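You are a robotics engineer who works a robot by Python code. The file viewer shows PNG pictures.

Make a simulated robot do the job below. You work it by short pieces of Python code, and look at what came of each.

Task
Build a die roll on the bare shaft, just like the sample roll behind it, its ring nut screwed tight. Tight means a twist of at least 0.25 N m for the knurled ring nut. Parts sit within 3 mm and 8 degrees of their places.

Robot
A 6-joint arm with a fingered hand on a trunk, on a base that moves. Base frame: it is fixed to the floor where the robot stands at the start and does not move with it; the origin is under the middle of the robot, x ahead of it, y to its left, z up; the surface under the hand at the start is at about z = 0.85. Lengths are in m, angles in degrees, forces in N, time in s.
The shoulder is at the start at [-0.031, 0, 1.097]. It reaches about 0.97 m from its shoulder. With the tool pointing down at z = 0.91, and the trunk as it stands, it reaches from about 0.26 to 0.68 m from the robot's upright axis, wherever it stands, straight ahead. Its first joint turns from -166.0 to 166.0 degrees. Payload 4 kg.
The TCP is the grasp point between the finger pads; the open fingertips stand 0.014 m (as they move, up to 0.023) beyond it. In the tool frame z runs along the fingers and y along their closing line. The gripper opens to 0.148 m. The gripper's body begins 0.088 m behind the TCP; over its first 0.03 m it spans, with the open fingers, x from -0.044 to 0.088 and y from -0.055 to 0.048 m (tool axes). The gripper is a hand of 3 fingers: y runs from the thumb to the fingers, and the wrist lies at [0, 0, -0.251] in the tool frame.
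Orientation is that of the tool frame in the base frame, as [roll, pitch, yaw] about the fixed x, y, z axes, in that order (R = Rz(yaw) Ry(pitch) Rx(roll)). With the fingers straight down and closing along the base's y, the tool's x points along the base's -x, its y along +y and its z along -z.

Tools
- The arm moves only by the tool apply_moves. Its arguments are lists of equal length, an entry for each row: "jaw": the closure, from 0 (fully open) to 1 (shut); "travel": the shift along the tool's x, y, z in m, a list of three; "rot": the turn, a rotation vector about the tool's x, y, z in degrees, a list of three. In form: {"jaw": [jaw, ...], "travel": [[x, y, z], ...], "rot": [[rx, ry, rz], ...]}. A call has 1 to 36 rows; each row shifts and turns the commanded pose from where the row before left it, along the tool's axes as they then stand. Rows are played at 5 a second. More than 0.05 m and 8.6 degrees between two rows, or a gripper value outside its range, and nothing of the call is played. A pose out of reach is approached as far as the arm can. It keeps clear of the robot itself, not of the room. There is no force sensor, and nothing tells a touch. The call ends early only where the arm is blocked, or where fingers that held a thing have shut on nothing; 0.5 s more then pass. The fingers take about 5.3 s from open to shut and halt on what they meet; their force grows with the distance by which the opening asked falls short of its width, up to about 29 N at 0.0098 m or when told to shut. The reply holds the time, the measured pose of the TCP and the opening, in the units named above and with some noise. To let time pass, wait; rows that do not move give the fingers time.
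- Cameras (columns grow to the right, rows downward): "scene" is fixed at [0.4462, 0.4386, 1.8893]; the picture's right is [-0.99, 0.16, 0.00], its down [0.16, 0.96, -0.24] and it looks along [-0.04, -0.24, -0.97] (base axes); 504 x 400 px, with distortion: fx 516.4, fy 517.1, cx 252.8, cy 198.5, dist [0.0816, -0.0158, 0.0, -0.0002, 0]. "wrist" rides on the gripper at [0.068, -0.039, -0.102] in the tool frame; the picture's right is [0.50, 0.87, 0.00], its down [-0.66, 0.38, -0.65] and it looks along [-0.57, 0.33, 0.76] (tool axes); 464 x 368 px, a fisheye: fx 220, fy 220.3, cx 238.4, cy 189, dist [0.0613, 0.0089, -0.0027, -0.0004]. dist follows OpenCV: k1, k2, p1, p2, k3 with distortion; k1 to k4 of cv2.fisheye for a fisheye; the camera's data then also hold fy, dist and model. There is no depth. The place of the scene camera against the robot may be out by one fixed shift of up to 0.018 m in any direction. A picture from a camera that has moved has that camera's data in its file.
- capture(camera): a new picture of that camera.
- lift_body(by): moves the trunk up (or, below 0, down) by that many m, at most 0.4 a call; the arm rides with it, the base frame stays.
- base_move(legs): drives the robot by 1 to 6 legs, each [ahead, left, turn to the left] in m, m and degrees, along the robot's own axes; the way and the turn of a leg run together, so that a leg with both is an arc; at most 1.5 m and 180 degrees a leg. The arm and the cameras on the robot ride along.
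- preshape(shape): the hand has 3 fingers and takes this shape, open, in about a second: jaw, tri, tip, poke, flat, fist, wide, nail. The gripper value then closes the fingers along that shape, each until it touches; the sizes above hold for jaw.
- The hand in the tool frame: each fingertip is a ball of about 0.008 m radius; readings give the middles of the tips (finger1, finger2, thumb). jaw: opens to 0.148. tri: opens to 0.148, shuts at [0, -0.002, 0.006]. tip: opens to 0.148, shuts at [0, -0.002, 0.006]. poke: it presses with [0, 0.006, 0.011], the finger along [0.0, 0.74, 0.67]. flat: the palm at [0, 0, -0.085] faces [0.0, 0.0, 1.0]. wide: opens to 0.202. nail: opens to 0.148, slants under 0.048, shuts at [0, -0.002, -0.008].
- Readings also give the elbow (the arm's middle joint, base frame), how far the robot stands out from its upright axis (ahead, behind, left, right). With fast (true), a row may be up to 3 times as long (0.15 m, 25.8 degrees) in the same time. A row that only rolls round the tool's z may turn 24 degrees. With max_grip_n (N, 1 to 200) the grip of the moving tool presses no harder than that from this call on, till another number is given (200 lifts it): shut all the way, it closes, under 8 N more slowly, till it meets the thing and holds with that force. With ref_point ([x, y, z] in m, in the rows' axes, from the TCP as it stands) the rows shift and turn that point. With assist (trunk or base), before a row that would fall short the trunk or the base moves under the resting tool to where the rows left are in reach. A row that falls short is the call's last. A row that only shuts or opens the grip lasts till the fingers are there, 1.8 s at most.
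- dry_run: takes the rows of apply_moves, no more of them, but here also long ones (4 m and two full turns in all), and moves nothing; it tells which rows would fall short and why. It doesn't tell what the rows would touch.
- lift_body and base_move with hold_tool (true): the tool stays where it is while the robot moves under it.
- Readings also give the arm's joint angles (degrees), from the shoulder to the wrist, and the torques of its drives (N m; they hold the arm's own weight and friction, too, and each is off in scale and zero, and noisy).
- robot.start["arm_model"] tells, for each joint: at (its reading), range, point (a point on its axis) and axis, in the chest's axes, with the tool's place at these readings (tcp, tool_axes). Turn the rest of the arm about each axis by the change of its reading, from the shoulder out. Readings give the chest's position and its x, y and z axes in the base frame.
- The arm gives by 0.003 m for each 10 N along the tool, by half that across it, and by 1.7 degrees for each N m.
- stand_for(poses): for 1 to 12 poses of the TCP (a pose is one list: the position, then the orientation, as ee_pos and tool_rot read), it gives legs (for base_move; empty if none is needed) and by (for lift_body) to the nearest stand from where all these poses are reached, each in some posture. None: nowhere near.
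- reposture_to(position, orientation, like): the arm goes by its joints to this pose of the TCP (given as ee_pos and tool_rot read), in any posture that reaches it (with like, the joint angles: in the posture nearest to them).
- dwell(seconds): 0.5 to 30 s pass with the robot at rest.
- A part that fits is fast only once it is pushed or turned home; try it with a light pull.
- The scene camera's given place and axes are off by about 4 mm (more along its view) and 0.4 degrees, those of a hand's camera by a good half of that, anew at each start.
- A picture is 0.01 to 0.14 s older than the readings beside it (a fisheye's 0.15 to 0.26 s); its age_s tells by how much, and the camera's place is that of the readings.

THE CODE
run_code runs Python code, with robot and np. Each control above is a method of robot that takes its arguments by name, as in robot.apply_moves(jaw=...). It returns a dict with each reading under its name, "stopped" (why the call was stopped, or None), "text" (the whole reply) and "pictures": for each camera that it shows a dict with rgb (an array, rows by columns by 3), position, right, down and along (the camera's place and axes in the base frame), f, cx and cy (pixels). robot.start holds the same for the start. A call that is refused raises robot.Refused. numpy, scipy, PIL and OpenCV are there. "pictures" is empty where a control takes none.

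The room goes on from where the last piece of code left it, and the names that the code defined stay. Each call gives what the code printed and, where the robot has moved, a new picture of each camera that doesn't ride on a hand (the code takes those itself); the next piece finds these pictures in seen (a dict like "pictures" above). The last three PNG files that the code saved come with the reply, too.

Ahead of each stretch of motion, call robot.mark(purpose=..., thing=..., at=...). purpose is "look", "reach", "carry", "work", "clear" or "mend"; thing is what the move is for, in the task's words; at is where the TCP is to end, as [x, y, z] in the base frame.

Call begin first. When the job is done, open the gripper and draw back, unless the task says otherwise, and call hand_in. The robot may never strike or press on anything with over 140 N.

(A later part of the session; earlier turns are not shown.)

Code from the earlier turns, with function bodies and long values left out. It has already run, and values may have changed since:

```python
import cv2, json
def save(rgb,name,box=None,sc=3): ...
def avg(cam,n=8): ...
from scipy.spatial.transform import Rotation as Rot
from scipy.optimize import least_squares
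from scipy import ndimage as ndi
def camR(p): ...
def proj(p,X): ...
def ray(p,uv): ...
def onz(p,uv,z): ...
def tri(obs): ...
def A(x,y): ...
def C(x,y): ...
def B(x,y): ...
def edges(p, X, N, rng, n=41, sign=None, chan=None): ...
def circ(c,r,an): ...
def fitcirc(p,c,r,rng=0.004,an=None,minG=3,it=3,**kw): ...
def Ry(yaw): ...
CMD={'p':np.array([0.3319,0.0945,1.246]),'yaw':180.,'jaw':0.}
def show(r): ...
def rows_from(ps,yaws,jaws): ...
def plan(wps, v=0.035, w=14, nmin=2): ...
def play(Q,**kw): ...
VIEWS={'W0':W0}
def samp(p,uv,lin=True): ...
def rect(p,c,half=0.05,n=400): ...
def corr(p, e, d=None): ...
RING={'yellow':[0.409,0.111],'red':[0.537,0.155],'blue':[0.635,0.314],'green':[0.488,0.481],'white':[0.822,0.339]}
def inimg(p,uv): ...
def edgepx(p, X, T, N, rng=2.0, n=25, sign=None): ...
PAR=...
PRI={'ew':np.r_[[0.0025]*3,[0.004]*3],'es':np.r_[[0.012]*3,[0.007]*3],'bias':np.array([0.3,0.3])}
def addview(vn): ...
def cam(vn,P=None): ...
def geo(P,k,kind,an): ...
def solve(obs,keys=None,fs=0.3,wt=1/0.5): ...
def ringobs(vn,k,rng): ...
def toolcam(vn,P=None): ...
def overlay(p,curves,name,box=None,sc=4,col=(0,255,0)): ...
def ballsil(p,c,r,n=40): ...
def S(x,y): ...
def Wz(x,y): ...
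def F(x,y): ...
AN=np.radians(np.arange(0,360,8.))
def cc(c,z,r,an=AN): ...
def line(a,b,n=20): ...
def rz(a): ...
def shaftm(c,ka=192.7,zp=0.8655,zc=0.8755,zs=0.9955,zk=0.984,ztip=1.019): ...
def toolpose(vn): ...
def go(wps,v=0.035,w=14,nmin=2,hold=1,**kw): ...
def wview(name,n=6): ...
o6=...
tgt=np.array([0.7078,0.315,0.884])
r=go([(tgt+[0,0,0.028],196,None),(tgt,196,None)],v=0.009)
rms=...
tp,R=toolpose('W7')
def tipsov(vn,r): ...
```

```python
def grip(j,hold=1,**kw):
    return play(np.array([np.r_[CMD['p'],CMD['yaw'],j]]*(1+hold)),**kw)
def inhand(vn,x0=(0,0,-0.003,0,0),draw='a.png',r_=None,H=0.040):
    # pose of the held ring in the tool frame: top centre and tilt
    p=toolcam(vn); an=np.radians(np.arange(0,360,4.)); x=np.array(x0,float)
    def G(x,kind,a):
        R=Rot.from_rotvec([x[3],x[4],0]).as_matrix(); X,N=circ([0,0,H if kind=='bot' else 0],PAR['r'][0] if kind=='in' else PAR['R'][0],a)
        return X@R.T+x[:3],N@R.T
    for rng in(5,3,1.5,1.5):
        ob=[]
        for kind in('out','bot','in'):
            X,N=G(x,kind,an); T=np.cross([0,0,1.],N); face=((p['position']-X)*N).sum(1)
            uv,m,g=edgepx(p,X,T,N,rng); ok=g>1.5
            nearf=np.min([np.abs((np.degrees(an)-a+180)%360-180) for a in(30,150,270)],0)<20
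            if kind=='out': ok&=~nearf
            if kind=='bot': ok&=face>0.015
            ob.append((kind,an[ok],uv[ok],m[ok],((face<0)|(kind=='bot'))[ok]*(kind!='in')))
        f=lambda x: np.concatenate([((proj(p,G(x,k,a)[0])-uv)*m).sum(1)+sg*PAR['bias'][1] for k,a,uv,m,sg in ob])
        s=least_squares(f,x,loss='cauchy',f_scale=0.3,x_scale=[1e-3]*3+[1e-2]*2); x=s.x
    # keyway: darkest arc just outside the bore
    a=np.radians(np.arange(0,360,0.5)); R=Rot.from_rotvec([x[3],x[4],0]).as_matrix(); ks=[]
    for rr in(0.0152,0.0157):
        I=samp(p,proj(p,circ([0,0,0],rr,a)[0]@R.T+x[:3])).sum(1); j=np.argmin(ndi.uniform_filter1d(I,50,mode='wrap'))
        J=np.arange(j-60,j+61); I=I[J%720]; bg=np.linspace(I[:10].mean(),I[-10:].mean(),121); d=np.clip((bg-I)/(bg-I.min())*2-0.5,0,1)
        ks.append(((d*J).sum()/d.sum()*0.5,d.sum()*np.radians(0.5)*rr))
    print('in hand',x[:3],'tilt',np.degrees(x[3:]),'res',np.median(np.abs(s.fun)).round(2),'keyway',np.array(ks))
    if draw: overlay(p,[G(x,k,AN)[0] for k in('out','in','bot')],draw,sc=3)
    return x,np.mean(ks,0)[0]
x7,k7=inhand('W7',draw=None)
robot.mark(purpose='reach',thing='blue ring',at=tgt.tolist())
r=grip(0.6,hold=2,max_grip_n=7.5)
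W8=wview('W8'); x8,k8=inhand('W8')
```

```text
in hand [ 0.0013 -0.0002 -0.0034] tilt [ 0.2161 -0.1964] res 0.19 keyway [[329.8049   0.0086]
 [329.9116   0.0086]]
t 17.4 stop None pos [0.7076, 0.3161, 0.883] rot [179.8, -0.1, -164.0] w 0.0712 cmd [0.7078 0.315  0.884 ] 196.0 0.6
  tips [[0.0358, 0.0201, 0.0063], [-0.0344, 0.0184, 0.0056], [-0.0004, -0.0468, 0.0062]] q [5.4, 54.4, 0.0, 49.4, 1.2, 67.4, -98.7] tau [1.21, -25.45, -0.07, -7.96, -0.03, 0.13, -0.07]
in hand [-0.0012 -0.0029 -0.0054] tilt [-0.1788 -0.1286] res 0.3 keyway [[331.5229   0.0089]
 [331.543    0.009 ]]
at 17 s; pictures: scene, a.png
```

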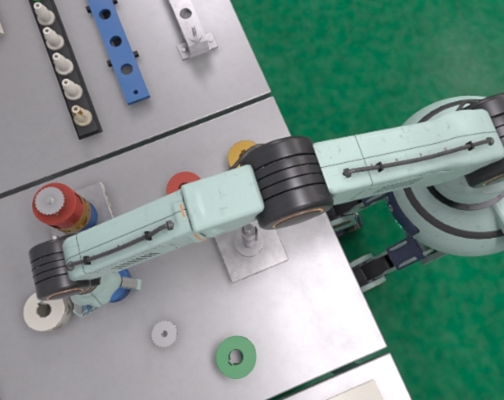

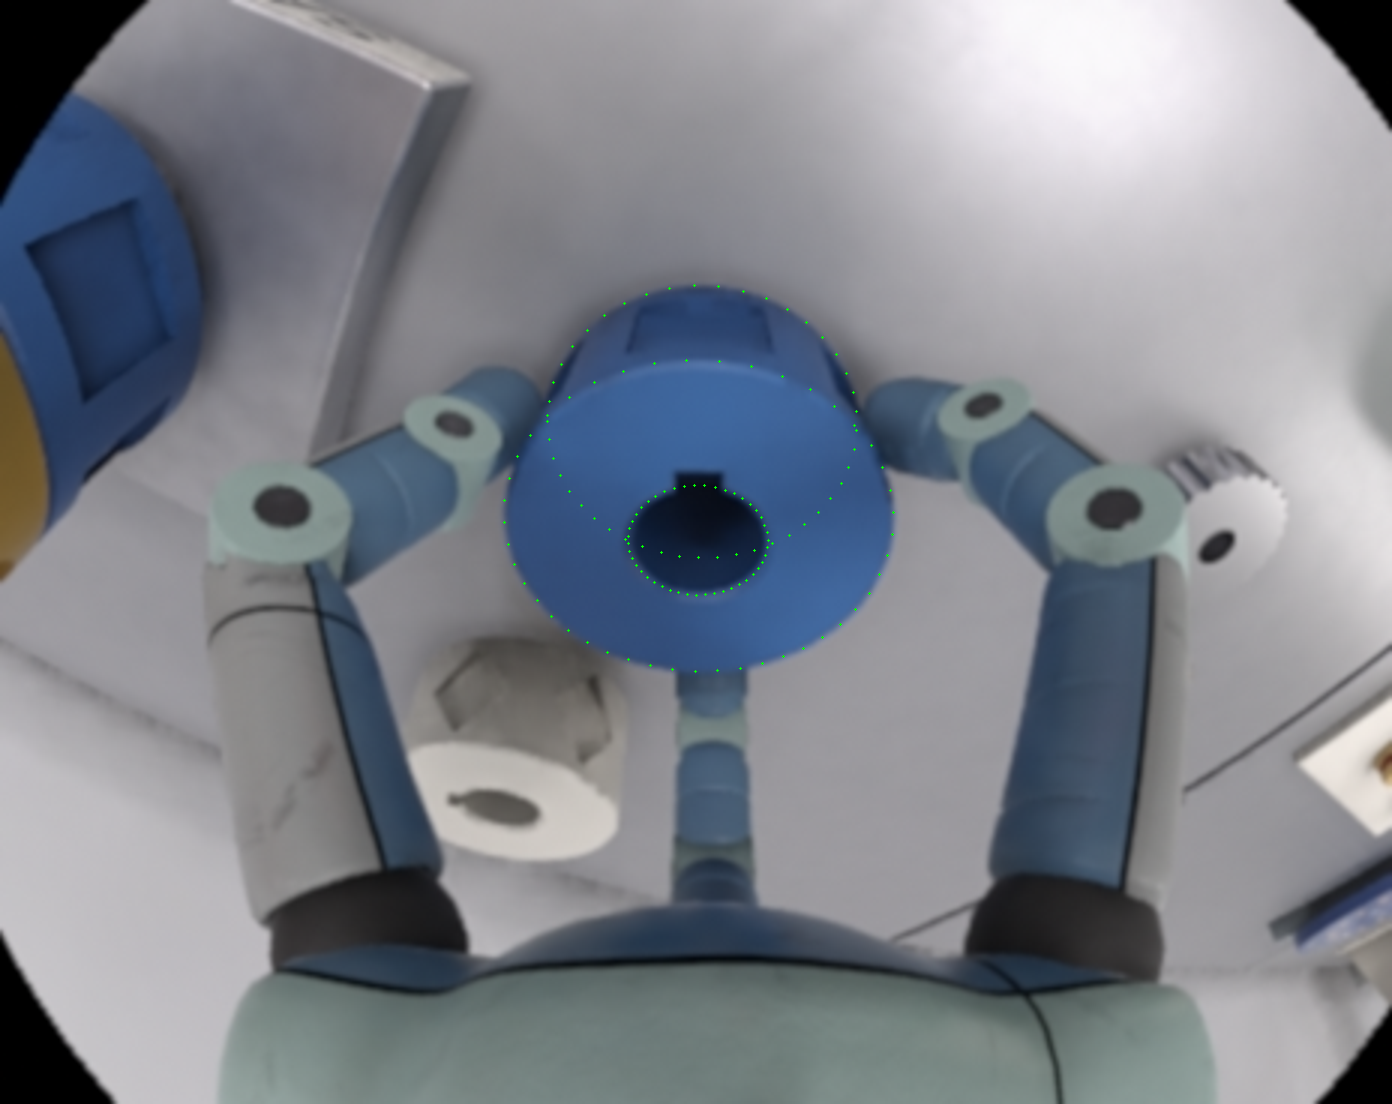

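```python
for vn in('W1','W3','W6','W7'): PRI['d'+vn]=np.r_[[0.005]*3,[0.004]*3]
addview('W5')
PAR['nut']=np.array([0.6226,0.4278,0.8613]); PAR['nr']=np.array([0.0052,0.0235])
def circobs(vn,fn,an,rng,minG=2,sign=None,sg=0):
    p=cam(vn); X,N=fn(PAR,an); T=np.c_[-N[:,1],N[:,0],0*an]; uv,m,g=edgepx(p,X,T,N,rng,sign=sign); ok=g>minG
    return [(vn,(lambda P,a=an[ok]:fn(P,a)[0]),uv[ok],m[ok],sg)] if ok.any() else []
def nutobs(vn,rng):
    return circobs(vn,lambda P,a:circ(P['nut'],P['nr'][0],a),np.radians(np.arange(0,360,15.)),rng,sign=1)+circobs(vn,lambda P,a:circ(P['nut'],P['nr'][1],a),np.radians(np.arange(0,360,9.)),rng,sign=-1)
USE={'P0':list(RING),'W0':['yellow','red','blue','green'],'W1':list(RING),'W2':list(RING),'W3':['blue','white'],'W5':['blue2'],'W6':['blue2','white'],'W7':['blue2','white'],'W8':['white']}
for rng in(3,1.5):
    ROBS=[o for vn,ks in USE.items() for k in ks for o in ringobs(vn,k,rng)]+[o for vn in('P0','W2','W3','W8') for o in nutobs(vn,rng)]+nutobs('W5',rng)[:1]
    sd,rms=solve(ROBS); print(rms)
for k in PAR: print(k,PAR[k],sd[k])
```

```text
0.2208415098515178
0.20527575131097547
ew [-0.      0.     -0.0001 -0.0032  0.002  -0.0012] [0.0008 0.0008 0.0008 0.0011 0.0016 0.0019]
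es [-0.0033  0.0105  0.0123  0.0001 -0.0022  0.0058] [0.0033 0.0042 0.0017 0.0039 0.0032 0.0022]
zt [0.8888] [0.001]
z0 [0.8494] [0.001]
R [0.0365] [0.0001]
r [0.0129] [0.]
bias [0.2372 0.239 ] [0.0614 0.0399]
yellow [0.412  0.1152] [0.0009 0.0009]
red [0.5419 0.1596] [0.0009 0.0009]
blue [0.641  0.3195] [0.0009 0.0009]
green [0.4921 0.4878] [0.001 0.001]
white [0.8276 0.3442] [0.0011 0.0011]
dW0 [ 0.0002 -0.0002 -0.0003  0.0002 -0.0002 -0.0001] [0.0005 0.0005 0.0005 0.0011 0.0011 0.001 ]
dW1 [-0.      0.0007  0.0004  0.0011  0.0036  0.0001] [0.0007 0.0007 0.0004 0.0016 0.0014 0.0011]
dW2 [-0.0005  0.0003  0.0002 -0.0012  0.0003  0.0009] [0.0004 0.0004 0.0004 0.001  0.001  0.0009]
dW3 [ 0.0013 -0.0005 -0.0031  0.0026 -0.0047 -0.0024] [0.0006 0.0006 0.0004 0.0021 0.0019 0.0012]
dW4 [-0. -0. -0. -0.  0.  0.] [0.0006 0.0006 0.0006 0.0015 0.0015 0.0015]
blue2 [0.7058 0.3147] [0.001 0.001]
dW6 [0.0005 0.0001 0.0022 0.0022 0.0007 0.0009] [0.0007 0.0006 0.0005 0.0021 0.0026 0.0024]
dW7 [ 0.0004  0.0007 -0.002   0.0004 -0.0006  0.    ] [0.0006 0.0005 0.0005 0.0018 0.0024 0.0023]
dW8 [ 0.0003 -0.0004 -0.0003  0.      0.0003 -0.0007] [0.0005 0.0004 0.0005 0.0013 0.0013 0.001 ]
dW5 [-0.0001  0.0002  0.0004 -0.0004 -0.0001 -0.    ] [0.0004 0.0004 0.0004 0.0013 0.0013 0.0013]
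nut [0.6203 0.4249 0.8657] [0.001 0.001 0.001]
nr [0.0062 0.0234] [0.0001 0.0001]
at 17 s; pictures: none, as the robot has not moved
```

```python
for k,o in {'tip':[('P0',S(452,345)),('W2',(240+905/11-.5,38+1120/11-.5))],'shoulder':[('P0',S(460,400)),('W0',Wz(580,995)),('W2',(240+838/11-.5,38+1000/11-.5))]}.items():
    X,e=tri([(cam(v),u) for v,u in o]); print(k,X,np.linalg.norm(e,axis=1))
SH=X[:2].copy()
CMD['p']=np.array([0.7077,0.3155,0.8835])
robot.mark(purpose='carry',thing='blue ring',at=[SH[0],SH[1],1.085])
r=go([([0.706,0.3155,0.905],196,None)],v=0.008,hold=0,max_grip_n=14)
if r['width']>0.066 and not r['stopped']:
    r=go([([0.66,0.315,1.01],188,None),([0.57,0.305,1.08],174,None),([SH[0]+0.046,SH[1]+0.010,1.088],164.2,None)],hold=3)
W9=wview('W9'); x9,k9=inhand('W9',x8)
overlay(cam('W9'),shaftm(SH,zp=0.869,zc=0.879,zs=1.002,zk=0.991,ztip=1.029),'b.png',(170,0,310,130),9);
```

```text
tip [0.4358 0.283  1.0309] [0.0004 0.0004]
shoulder [0.4349 0.2832 1.0049] [0.0003 0.0006 0.0004]
t 18.5 stop None pos [0.7063, 0.3158, 0.905] rot [179.8, -0.1, -164.0] w 0.0701 cmd [0.706  0.3155 0.905 ] 196.0 0.6
  tips [[0.0356, 0.0199, 0.0065], [-0.0348, 0.0197, 0.0042], [0.0004, -0.0463, 0.0041]] q [5.4, 52.5, 0.0, 49.6, 1.2, 69.1, -98.6] tau [0.97, -25.61, -0.04, -8.23, -0.06, 0.1, -0.05]
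t 21.5 stop None pos [0.4836, 0.2935, 1.0884] rot [179.7, -0.3, 164.3] w 0.0701 cmd [0.4809 0.2932 1.088 ] 164.2 0.6
  tips [[0.0356, 0.0199, 0.0065], [-0.0348, 0.0197, 0.0042], [0.0004, -0.0463, 0.0041]] q [4.7, 5.6, 0.0, 100.4, 1.3, 65.3, -66.4] tau [0.96, -13.42, -0.07, -8.12, -0.04, 0.14, -0.07]
in hand [-0.0005 -0.0027 -0.006 ] tilt [ 0.1955 -0.6087] res 0.2 keyway [[182.0649   0.0083]
 [181.0328   0.0097]]
at 22 s; pictures: scene, a.png, b.png
```

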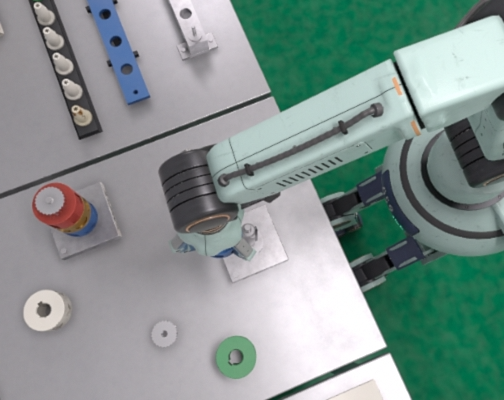

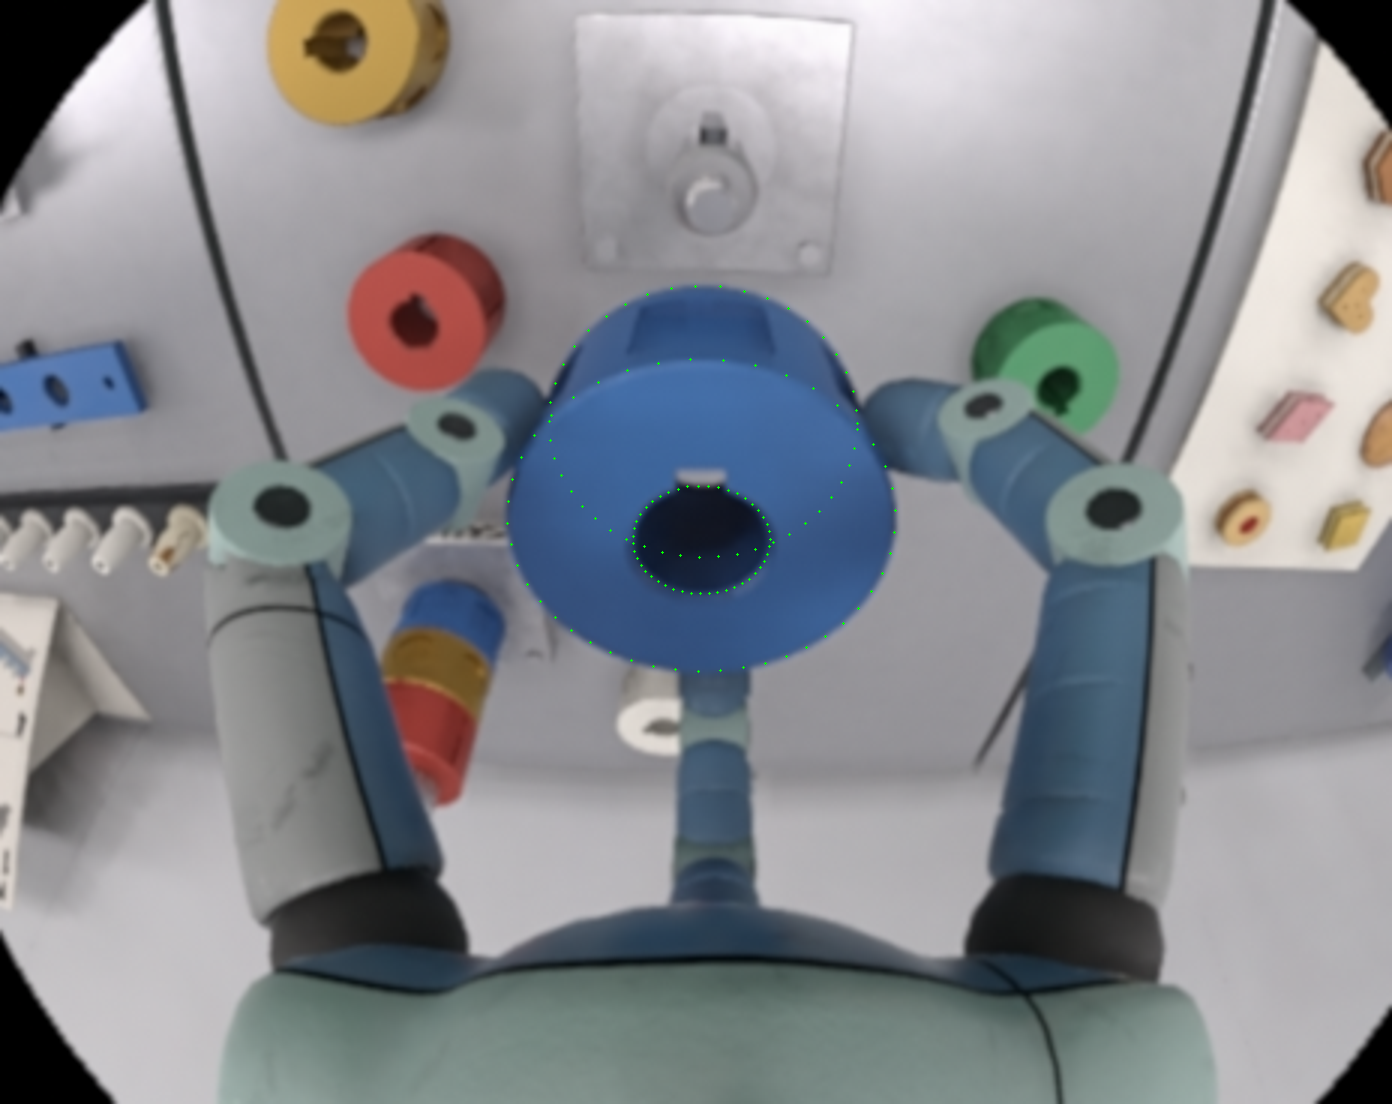

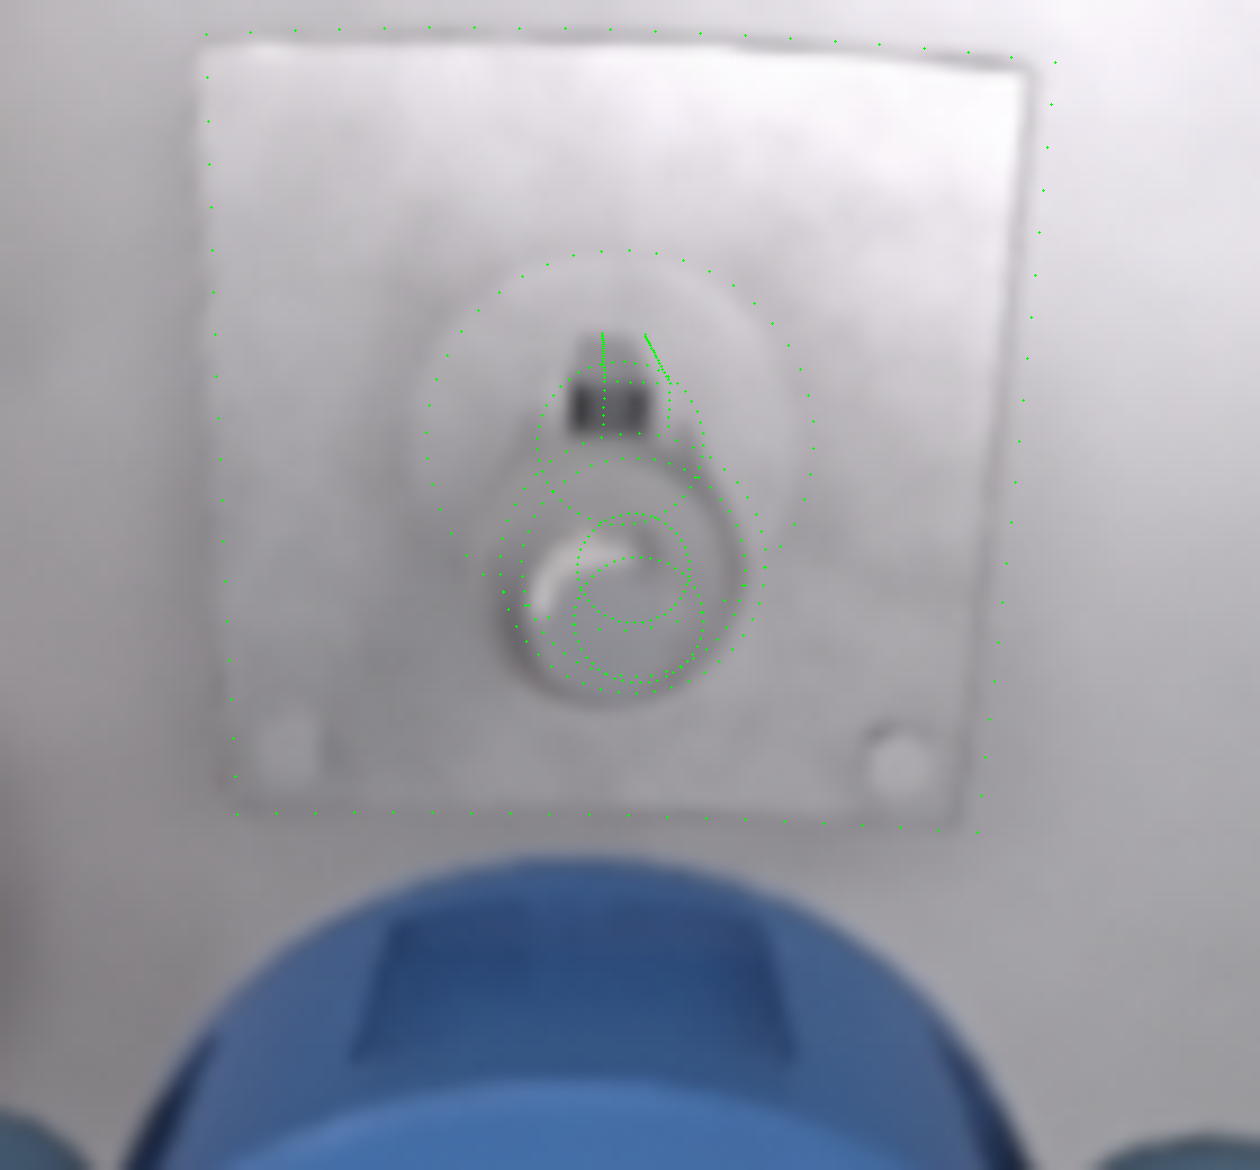

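```python
USE['W9']=['yellow','red','green']
for rng in(3,1.5):
    o9=[o for k in USE['W9'] for o in ringobs('W9',k,rng)]
    sd,rms=solve(ROBS+o9); print(rms)
ROBS+=o9
for k in ['ew','es','zt','z0','R','r','yellow','red','nut','dW0','dW2','dW5','dW8','dW9']: print(k,PAR[k],sd[k])
tp,R=toolpose('W9'); print(tp,Rot.from_matrix(R).as_euler('xyz',degrees=True))
def Z9(x,y): return (170+x/9-.5,y/9-.5)
for k,o in {'tip':[('P0',S(452,345)),('W2',(240+905/11-.5,38+1120/11-.5)),('W9',Z9(607,622))],'shoulder':[('P0',S(460,400)),('W0',Wz(580,995)),('W2',(240+838/11-.5,38+1000/11-.5)),('W9',Z9(612,577))],'key':[('P0',S(615,368)),('W2',(240+868/11-.5,38+845/11-.5)),('W9',Z9(609,408))]}.items():
    X,e=tri([(cam(v),u) for v,u in o]); print(k,X,np.linalg.norm(e,axis=1))
def stretch(a,lo=1,hi=99): 
    l,h=np.percentile(a,[lo,hi]); return np.clip((a-l)/(h-l)*255,0,255)
def grid(a,half,step=0.005):
    a=a.astype(np.uint8).copy(); n=a.shape[0]
    for x in np.arange(-half,half+1e-9,step):
        for y in np.arange(-half,half+1e-9,step):
            cv2.circle(a,(int(round((x+half)/2/half*(n-1))),int(round((y+half)/2/half*(n-1)))),3 if abs(x)+abs(y)<1e-6 else 1,(255,0,0),-1)
    return a
save(np.hstack([grid(stretch(rect(cam(v),[0.435,0.282,1.003],0.025,700)),0.025) for v in('W9','P0')]),'a.png',sc=1)
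save(np.hstack([grid(stretch(rect(cam(v),[0.435,0.282,0.866],0.08,800)),0.08,0.02) for v in('W9','P0')]),'b.png',sc=1)
```

```text
0.21030023648361132
0.20969448032760182
ew [ 0.0001 -0.0006 -0.0006 -0.0031  0.002  -0.0014] [0.0007 0.0008 0.0008 0.001  0.0015 0.0018]
es [-0.0029  0.0092  0.0134 -0.0002 -0.0024  0.0053] [0.0032 0.0042 0.0016 0.0039 0.0032 0.0021]
zt [0.8889] [0.001]
z0 [0.8495] [0.001]
R [0.0365] [0.0001]
r [0.0129] [0.]
yellow [0.4118 0.1143] [0.0009 0.0009]
red [0.5413 0.1588] [0.0009 0.0008]
nut [0.6197 0.424  0.8658] [0.0009 0.0009 0.001 ]
dW0 [-0.     -0.0002 -0.0001  0.0002 -0.0007 -0.0004] [0.0005 0.0005 0.0005 0.001  0.001  0.0009]
dW2 [-0.0008  0.0003  0.0004 -0.0012  0.0002  0.0005] [0.0004 0.0004 0.0004 0.001  0.001  0.0009]
dW5 [-0.0002  0.0002  0.0003 -0.0002 -0.0003 -0.    ] [0.0004 0.0004 0.0004 0.0013 0.0013 0.0013]
dW8 [ 0.0001 -0.0005 -0.0005  0.0001  0.0002 -0.0008] [0.0005 0.0004 0.0005 0.0013 0.0013 0.001 ]
dW9 [ 0.001  -0.0001 -0.0002 -0.0001  0.001   0.0006] [0.0005 0.0004 0.0004 0.0012 0.0011 0.0009]
[0.483  0.2944 1.088 ] [179.6656  -0.5217 164.3133]
tip [0.435  0.282  1.0307] [0.0001 0.0008 0.0008]
shoulder [0.4345 0.2823 1.005 ] [0.0004 0.0007 0.0004 0.0001]
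key [0.4211 0.2789 0.9919] [0.0004 0.0006 0.0002]
at 22 s; pictures: a.png, b.png
```

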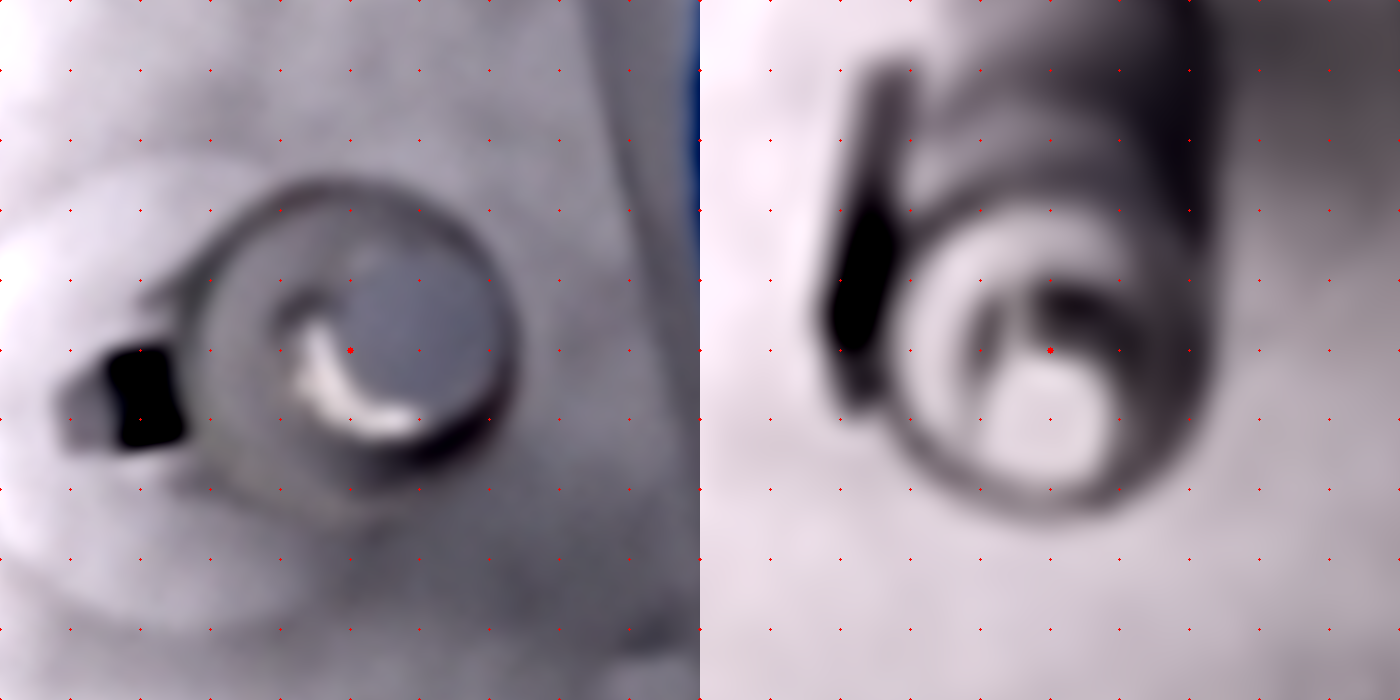

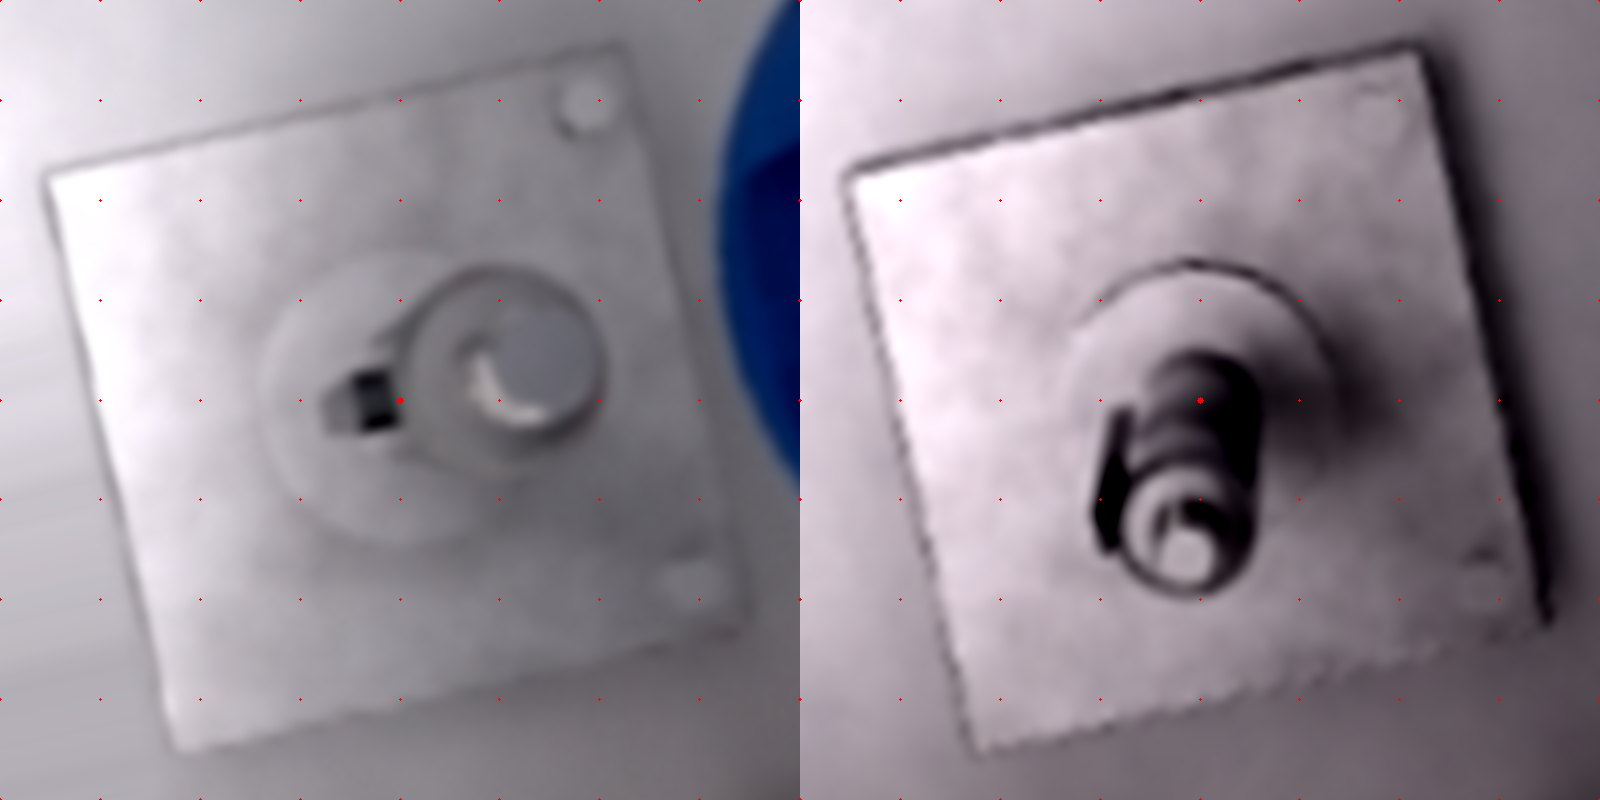

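```python
SH=np.array([0.4347,0.2822]); KA=192.8
def RC(yaw,E): return Rot.from_rotvec([E[0],E[1],0]).as_matrix()@Ry(yaw)
def tiltof(R): return np.cross([0,0,-1.],R[:,2])[:2]
def rows_from(ps,yaws,jaws,Es=None):
    p0=CMD['p'].copy(); R0=RC(CMD['yaw'],CMD['E']); T=[];Rr=[]
    if Es is None: Es=[CMD['E']]*len(ps)
    for p,y,E in zip(ps,yaws,Es):
        R1=RC(y,E); T.append((R0.T@(np.array(p)-p0)).tolist()); Rr.append(Rot.from_matrix(R0.T@R1).as_rotvec(degrees=True).tolist()); p0=np.array(p); R0=R1
    return dict(jaw=[float(j) for j in jaws],travel=T,rot=Rr)
def play(Q,E=None,nE=4,**kw):
    E0=CMD['E'].copy(); E=E0 if E is None else np.array(E)
    Es=E0+np.outer(np.minimum(1,(np.arange(len(Q))+1)/min(nE,len(Q))),E-E0)
    for i in range(0,len(Q),36):
        q=Q[i:i+36]
        r=robot.apply_moves(**rows_from(q[:,:3],q[:,3],np.clip(q[:,4],0,1),Es[i:i+36]),**kw)
        CMD['p']=q[-1,:3].copy(); CMD['yaw']=float(q[-1,3]); CMD['jaw']=float(q[-1,4]); CMD['E']=Es[i:i+36][-1].copy()
        show(r)
        if r['stopped']: print(r['text']); break
    return r
def keyang(vn,x,guess,half=40):
    p=toolcam(vn); R=Rot.from_rotvec([x[3],x[4],0]).as_matrix(); a=guess+np.arange(-half,half+.1,0.5); out=[]
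    for rr in(0.0148,0.0153,0.0158):
        I=samp(p,proj(p,circ([0,0,0],rr,np.radians(a))[0]@R.T+x[:3])); bg=np.linspace(I[:14].mean(0),I[-14:].mean(0),len(a)); d=np.linalg.norm(I-bg,axis=1)
        d=np.clip(d/np.percentile(d,88)*2-0.5,0,1); out.append(((d*a).sum()/d.sum(),d.sum()*np.radians(.5)*rr))
    print('keyway',np.array(out).ravel()); return np.median(out,0)[0]
x9,_=inhand('W9',x8,draw=None); k9=keyang('W9',x9,331)
def ringworld(vn,x,k,H=0.04):
    tp,R=toolpose(vn); Rr=R@Rot.from_rotvec([x[3],x[4],0]).as_matrix(); top=tp+R@x[:3]; kd=Rr@[np.cos(np.radians(k)),np.sin(np.radians(k)),0]
    return top,top+H*Rr[:,2],tiltof(Rr),np.degrees(np.arctan2(kd[1],kd[0]))%360
top,bot,E,ka=ringworld('W9',x9,k9); print(top,bot,np.degrees(E),ka)
tp,R=toolpose('W9'); Rm=Rot.from_euler('xyz',r['tool_rot'],degrees=True).as_matrix()
CMD['E']=(tiltof(R)+tiltof(Rm))/2; CMD['p']=tp.copy(); CMD['yaw']=164.3; print(np.degrees(CMD['E']))
yaw=CMD['yaw']+KA-ka; En=CMD['E']-0.8*E
def tcpfor(xy,zb,x,yaw,E,H=0.04):
    return np.r_[xy,zb]-RC(yaw,E)@(x[:3]+Rot.from_rotvec([x[3],x[4],0]).apply([0,0,H]))
t1=tcpfor(SH,1.045,x9,yaw,En); t2=tcpfor(SH,1.012,x9,yaw,En); print(t1,t2,yaw,np.degrees(En))
robot.mark(purpose='carry',thing='blue ring',at=t2.tolist())
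r=go([(t1,yaw,None),(t2,yaw,None)],v=0.01,hold=3,E=En)
W10=wview('W10'); x10,_=inhand('W10',x9,draw=None); k10=keyang('W10',x10,331)
def locate(vn,ks):
    for rng in(3,1.5):
        o=[o for k in ks for o in ringobs(vn,k,rng)]; sd,rms=solve(o,['d'+vn])
    tp,R=toolpose(vn); print('located',vn,round(rms,3),PAR['d'+vn],tp,Rot.from_matrix(R).as_euler('xyz',degrees=True)); return o
o10=locate('W10',['yellow','red','green'])
top,bot,E,ka=ringworld('W10',x10,k10); print(top,bot,np.degrees(E),ka)
SM=lambda: shaftm(SH,ka=KA,zp=0.8615,zc=0.8815,zs=1.004,zk=0.992,ztip=1.0307)
overlay(cam('W10'),SM(),'a.png',(130,10,350,240),6);
```

```text
in hand [ 0.0003 -0.003  -0.0061] tilt [ 0.2856 -0.6955] res 0.24 keyway [[182.3282   0.0083]
 [181.342    0.0097]]
keyway [330.2558   0.0079 330.4574   0.0083 330.3294   0.0086]
[0.4819 0.2916 1.094 ] [0.482  0.2916 1.054 ] [-0.0001 -0.1805] 193.98172155996875
[0.4165 0.3097]
[0.4358 0.285  1.0789] [0.4358 0.285  1.0459] 163.11827844003128 [0.4165 0.4541]
t 24.2 stop None pos [0.4357, 0.284, 1.046] rot [179.6, -0.2, 163.3] w 0.0701 cmd [0.4358 0.285  1.0459] 163.1 0.6
  tips [[0.0356, 0.0198, 0.0067], [-0.0348, 0.0197, 0.0042], [0.0004, -0.0463, 0.0041]] q [5.0, 1.3, 0.0, 113.9, 1.5, 56.1, -66.1] tau [0.89, -12.54, -0.12, -7.31, -0.07, 0.07, -0.03]
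in hand [ 0.0004 -0.0031 -0.0061] tilt [ 0.1786 -0.4724] res 0.28 keyway [[329.6856   0.0087]
 [329.7555   0.0085]]
keyway [329.8019   0.0089 329.8288   0.009  329.8072   0.009 ]
located W10 0.322 [ 0.0003 -0.0004 -0.0004  0.001   0.0003 -0.0003] [0.4352 0.2848 1.0458] [179.7381  -0.4985 163.2585]
[0.4339 0.2819 1.0519] [0.4339 0.282  1.0119] [0.0873 0.001 ] 193.44983630983785
at 24 s; pictures: scene, a.png
```

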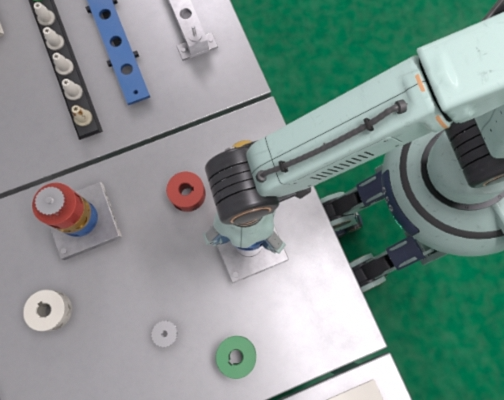

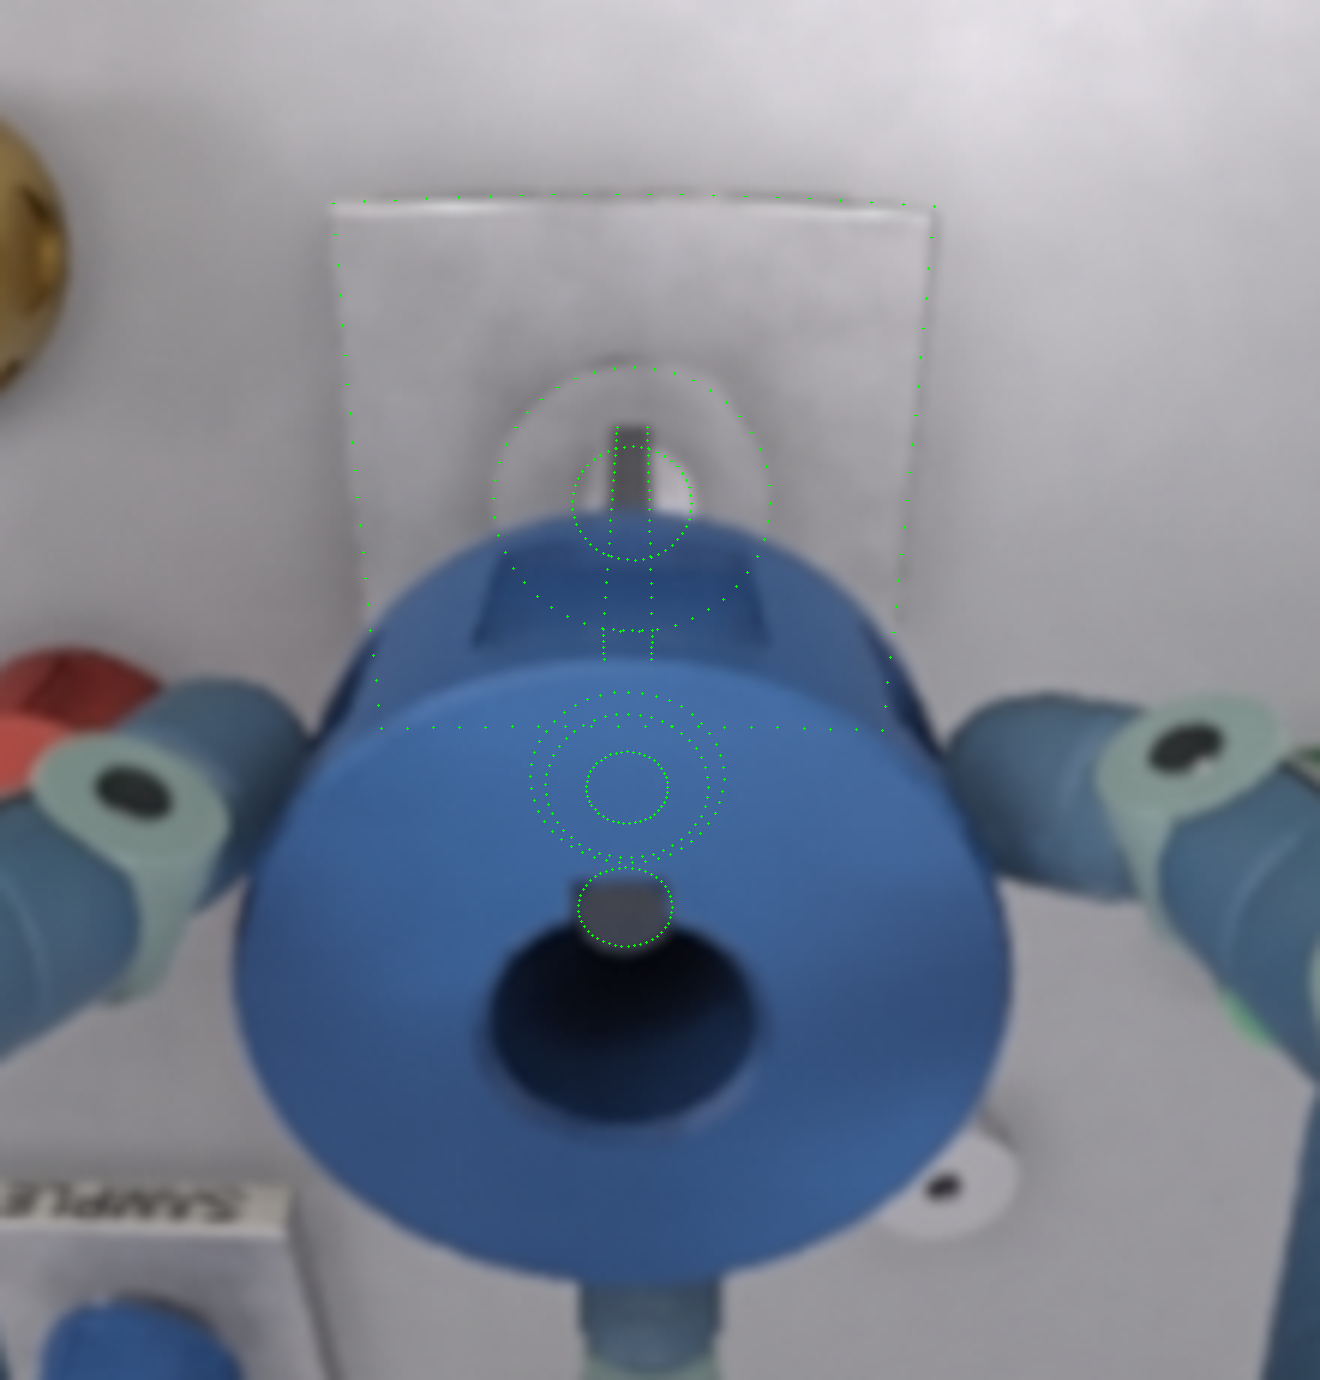

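```python
c=CMD['p']+[0.0007,0.0001,0]; yaw=CMD['yaw']-0.5
robot.mark(purpose='carry',thing='blue ring',at=[c[0],c[1],0.952])
r=go([(c-[0,0,0.004],yaw,None),(c-[0,0,0.026],yaw,None)],v=0.004,hold=2)
W11=wview('W11'); x11,_=inhand('W11',x10,draw=None); k11=keyang('W11',x11,331)
o=locate('W11',['yellow','red'])
top,bot,E,ka=ringworld('W11',x11,k11); print(top,bot,np.degrees(E),ka)
overlay(cam('W11'),SM()[5:10],'a.png',(130,10,350,240),6);
```

```text
t 26.3 stop None pos [0.4352, 0.2851, 1.0197] rot [179.6, -0.2, 162.3] w 0.0702 cmd [0.4365 0.2851 1.0199] 162.6 0.6
  tips [[0.0352, 0.0199, 0.0068], [-0.0348, 0.0197, 0.0042], [0.0004, -0.0463, 0.0041]] q [4.9, 3.4, 0.0, 116.1, 1.5, 51.8, -65.1] tau [0.81, -12.32, -0.15, -6.85, -0.05, 0.15, -0.04]
in hand [ 0.0002 -0.0033 -0.006 ] tilt [ 0.1012 -0.6202] res 0.26 keyway [[329.807    0.0077]
 [329.7059   0.007 ]]
keyway [330.5267   0.0086 330.6017   0.0086 330.8614   0.0088]
located W11 0.316 [ 0.0002  0.0005 -0.0012 -0.0006 -0.0006 -0.0003] [0.4349 0.2852 1.0201] [179.7229  -0.3939 162.3298]
[0.4338 0.282  1.0261] [0.4339 0.2821 0.9861] [ 0.0989 -0.269 ] 191.72585306872355
at 26 s; pictures: scene, a.png
```

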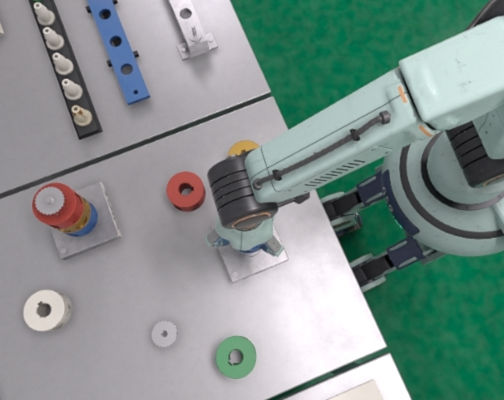

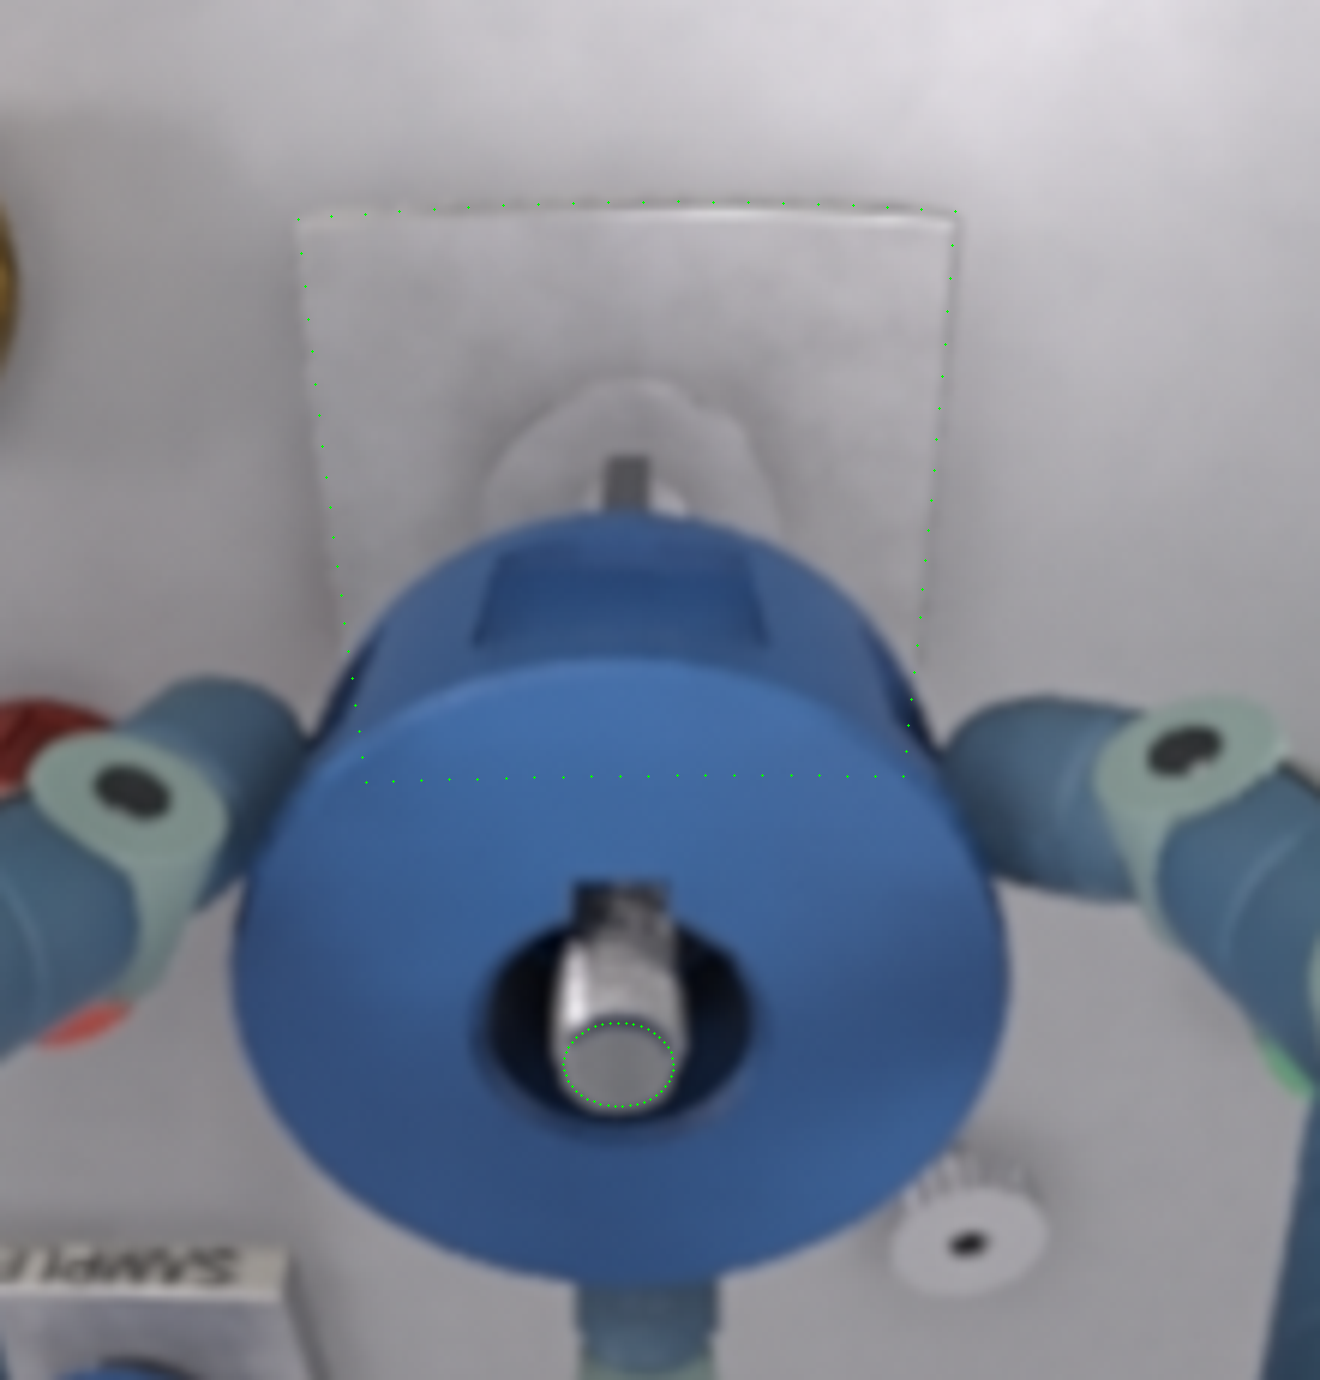

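```python
c=CMD['p'].copy()
r=go([([c[0]+0.0003,c[1],0.951],CMD['yaw']+0.4,None)],v=0.009,hold=2)
W12=wview('W12'); x12,_=inhand('W12',x11,draw='a.png')
```

```text
t 28.6 stop None pos [0.4365, 0.2846, 0.952] rot [179.5, -0.3, 162.9] w 0.0702 cmd [0.4368 0.2851 0.951 ] 163.0 0.6
  tips [[0.0357, 0.0188, 0.0062], [-0.0341, 0.0199, 0.0061], [0.0004, -0.0463, 0.0041]] q [4.8, 10.0, 0.0, 120.4, 1.8, 40.9, -66.0] tau [0.76, -14.12, -0.03, -6.19, -0.08, 0.07, -0.03]
in hand [ 0.0003 -0.0036 -0.0064] tilt [ 0.1506 -0.3973] res 0.18 keyway [[329.9494   0.0087]
 [153.2597   0.0117]]
at 29 s; pictures: scene, a.png
```

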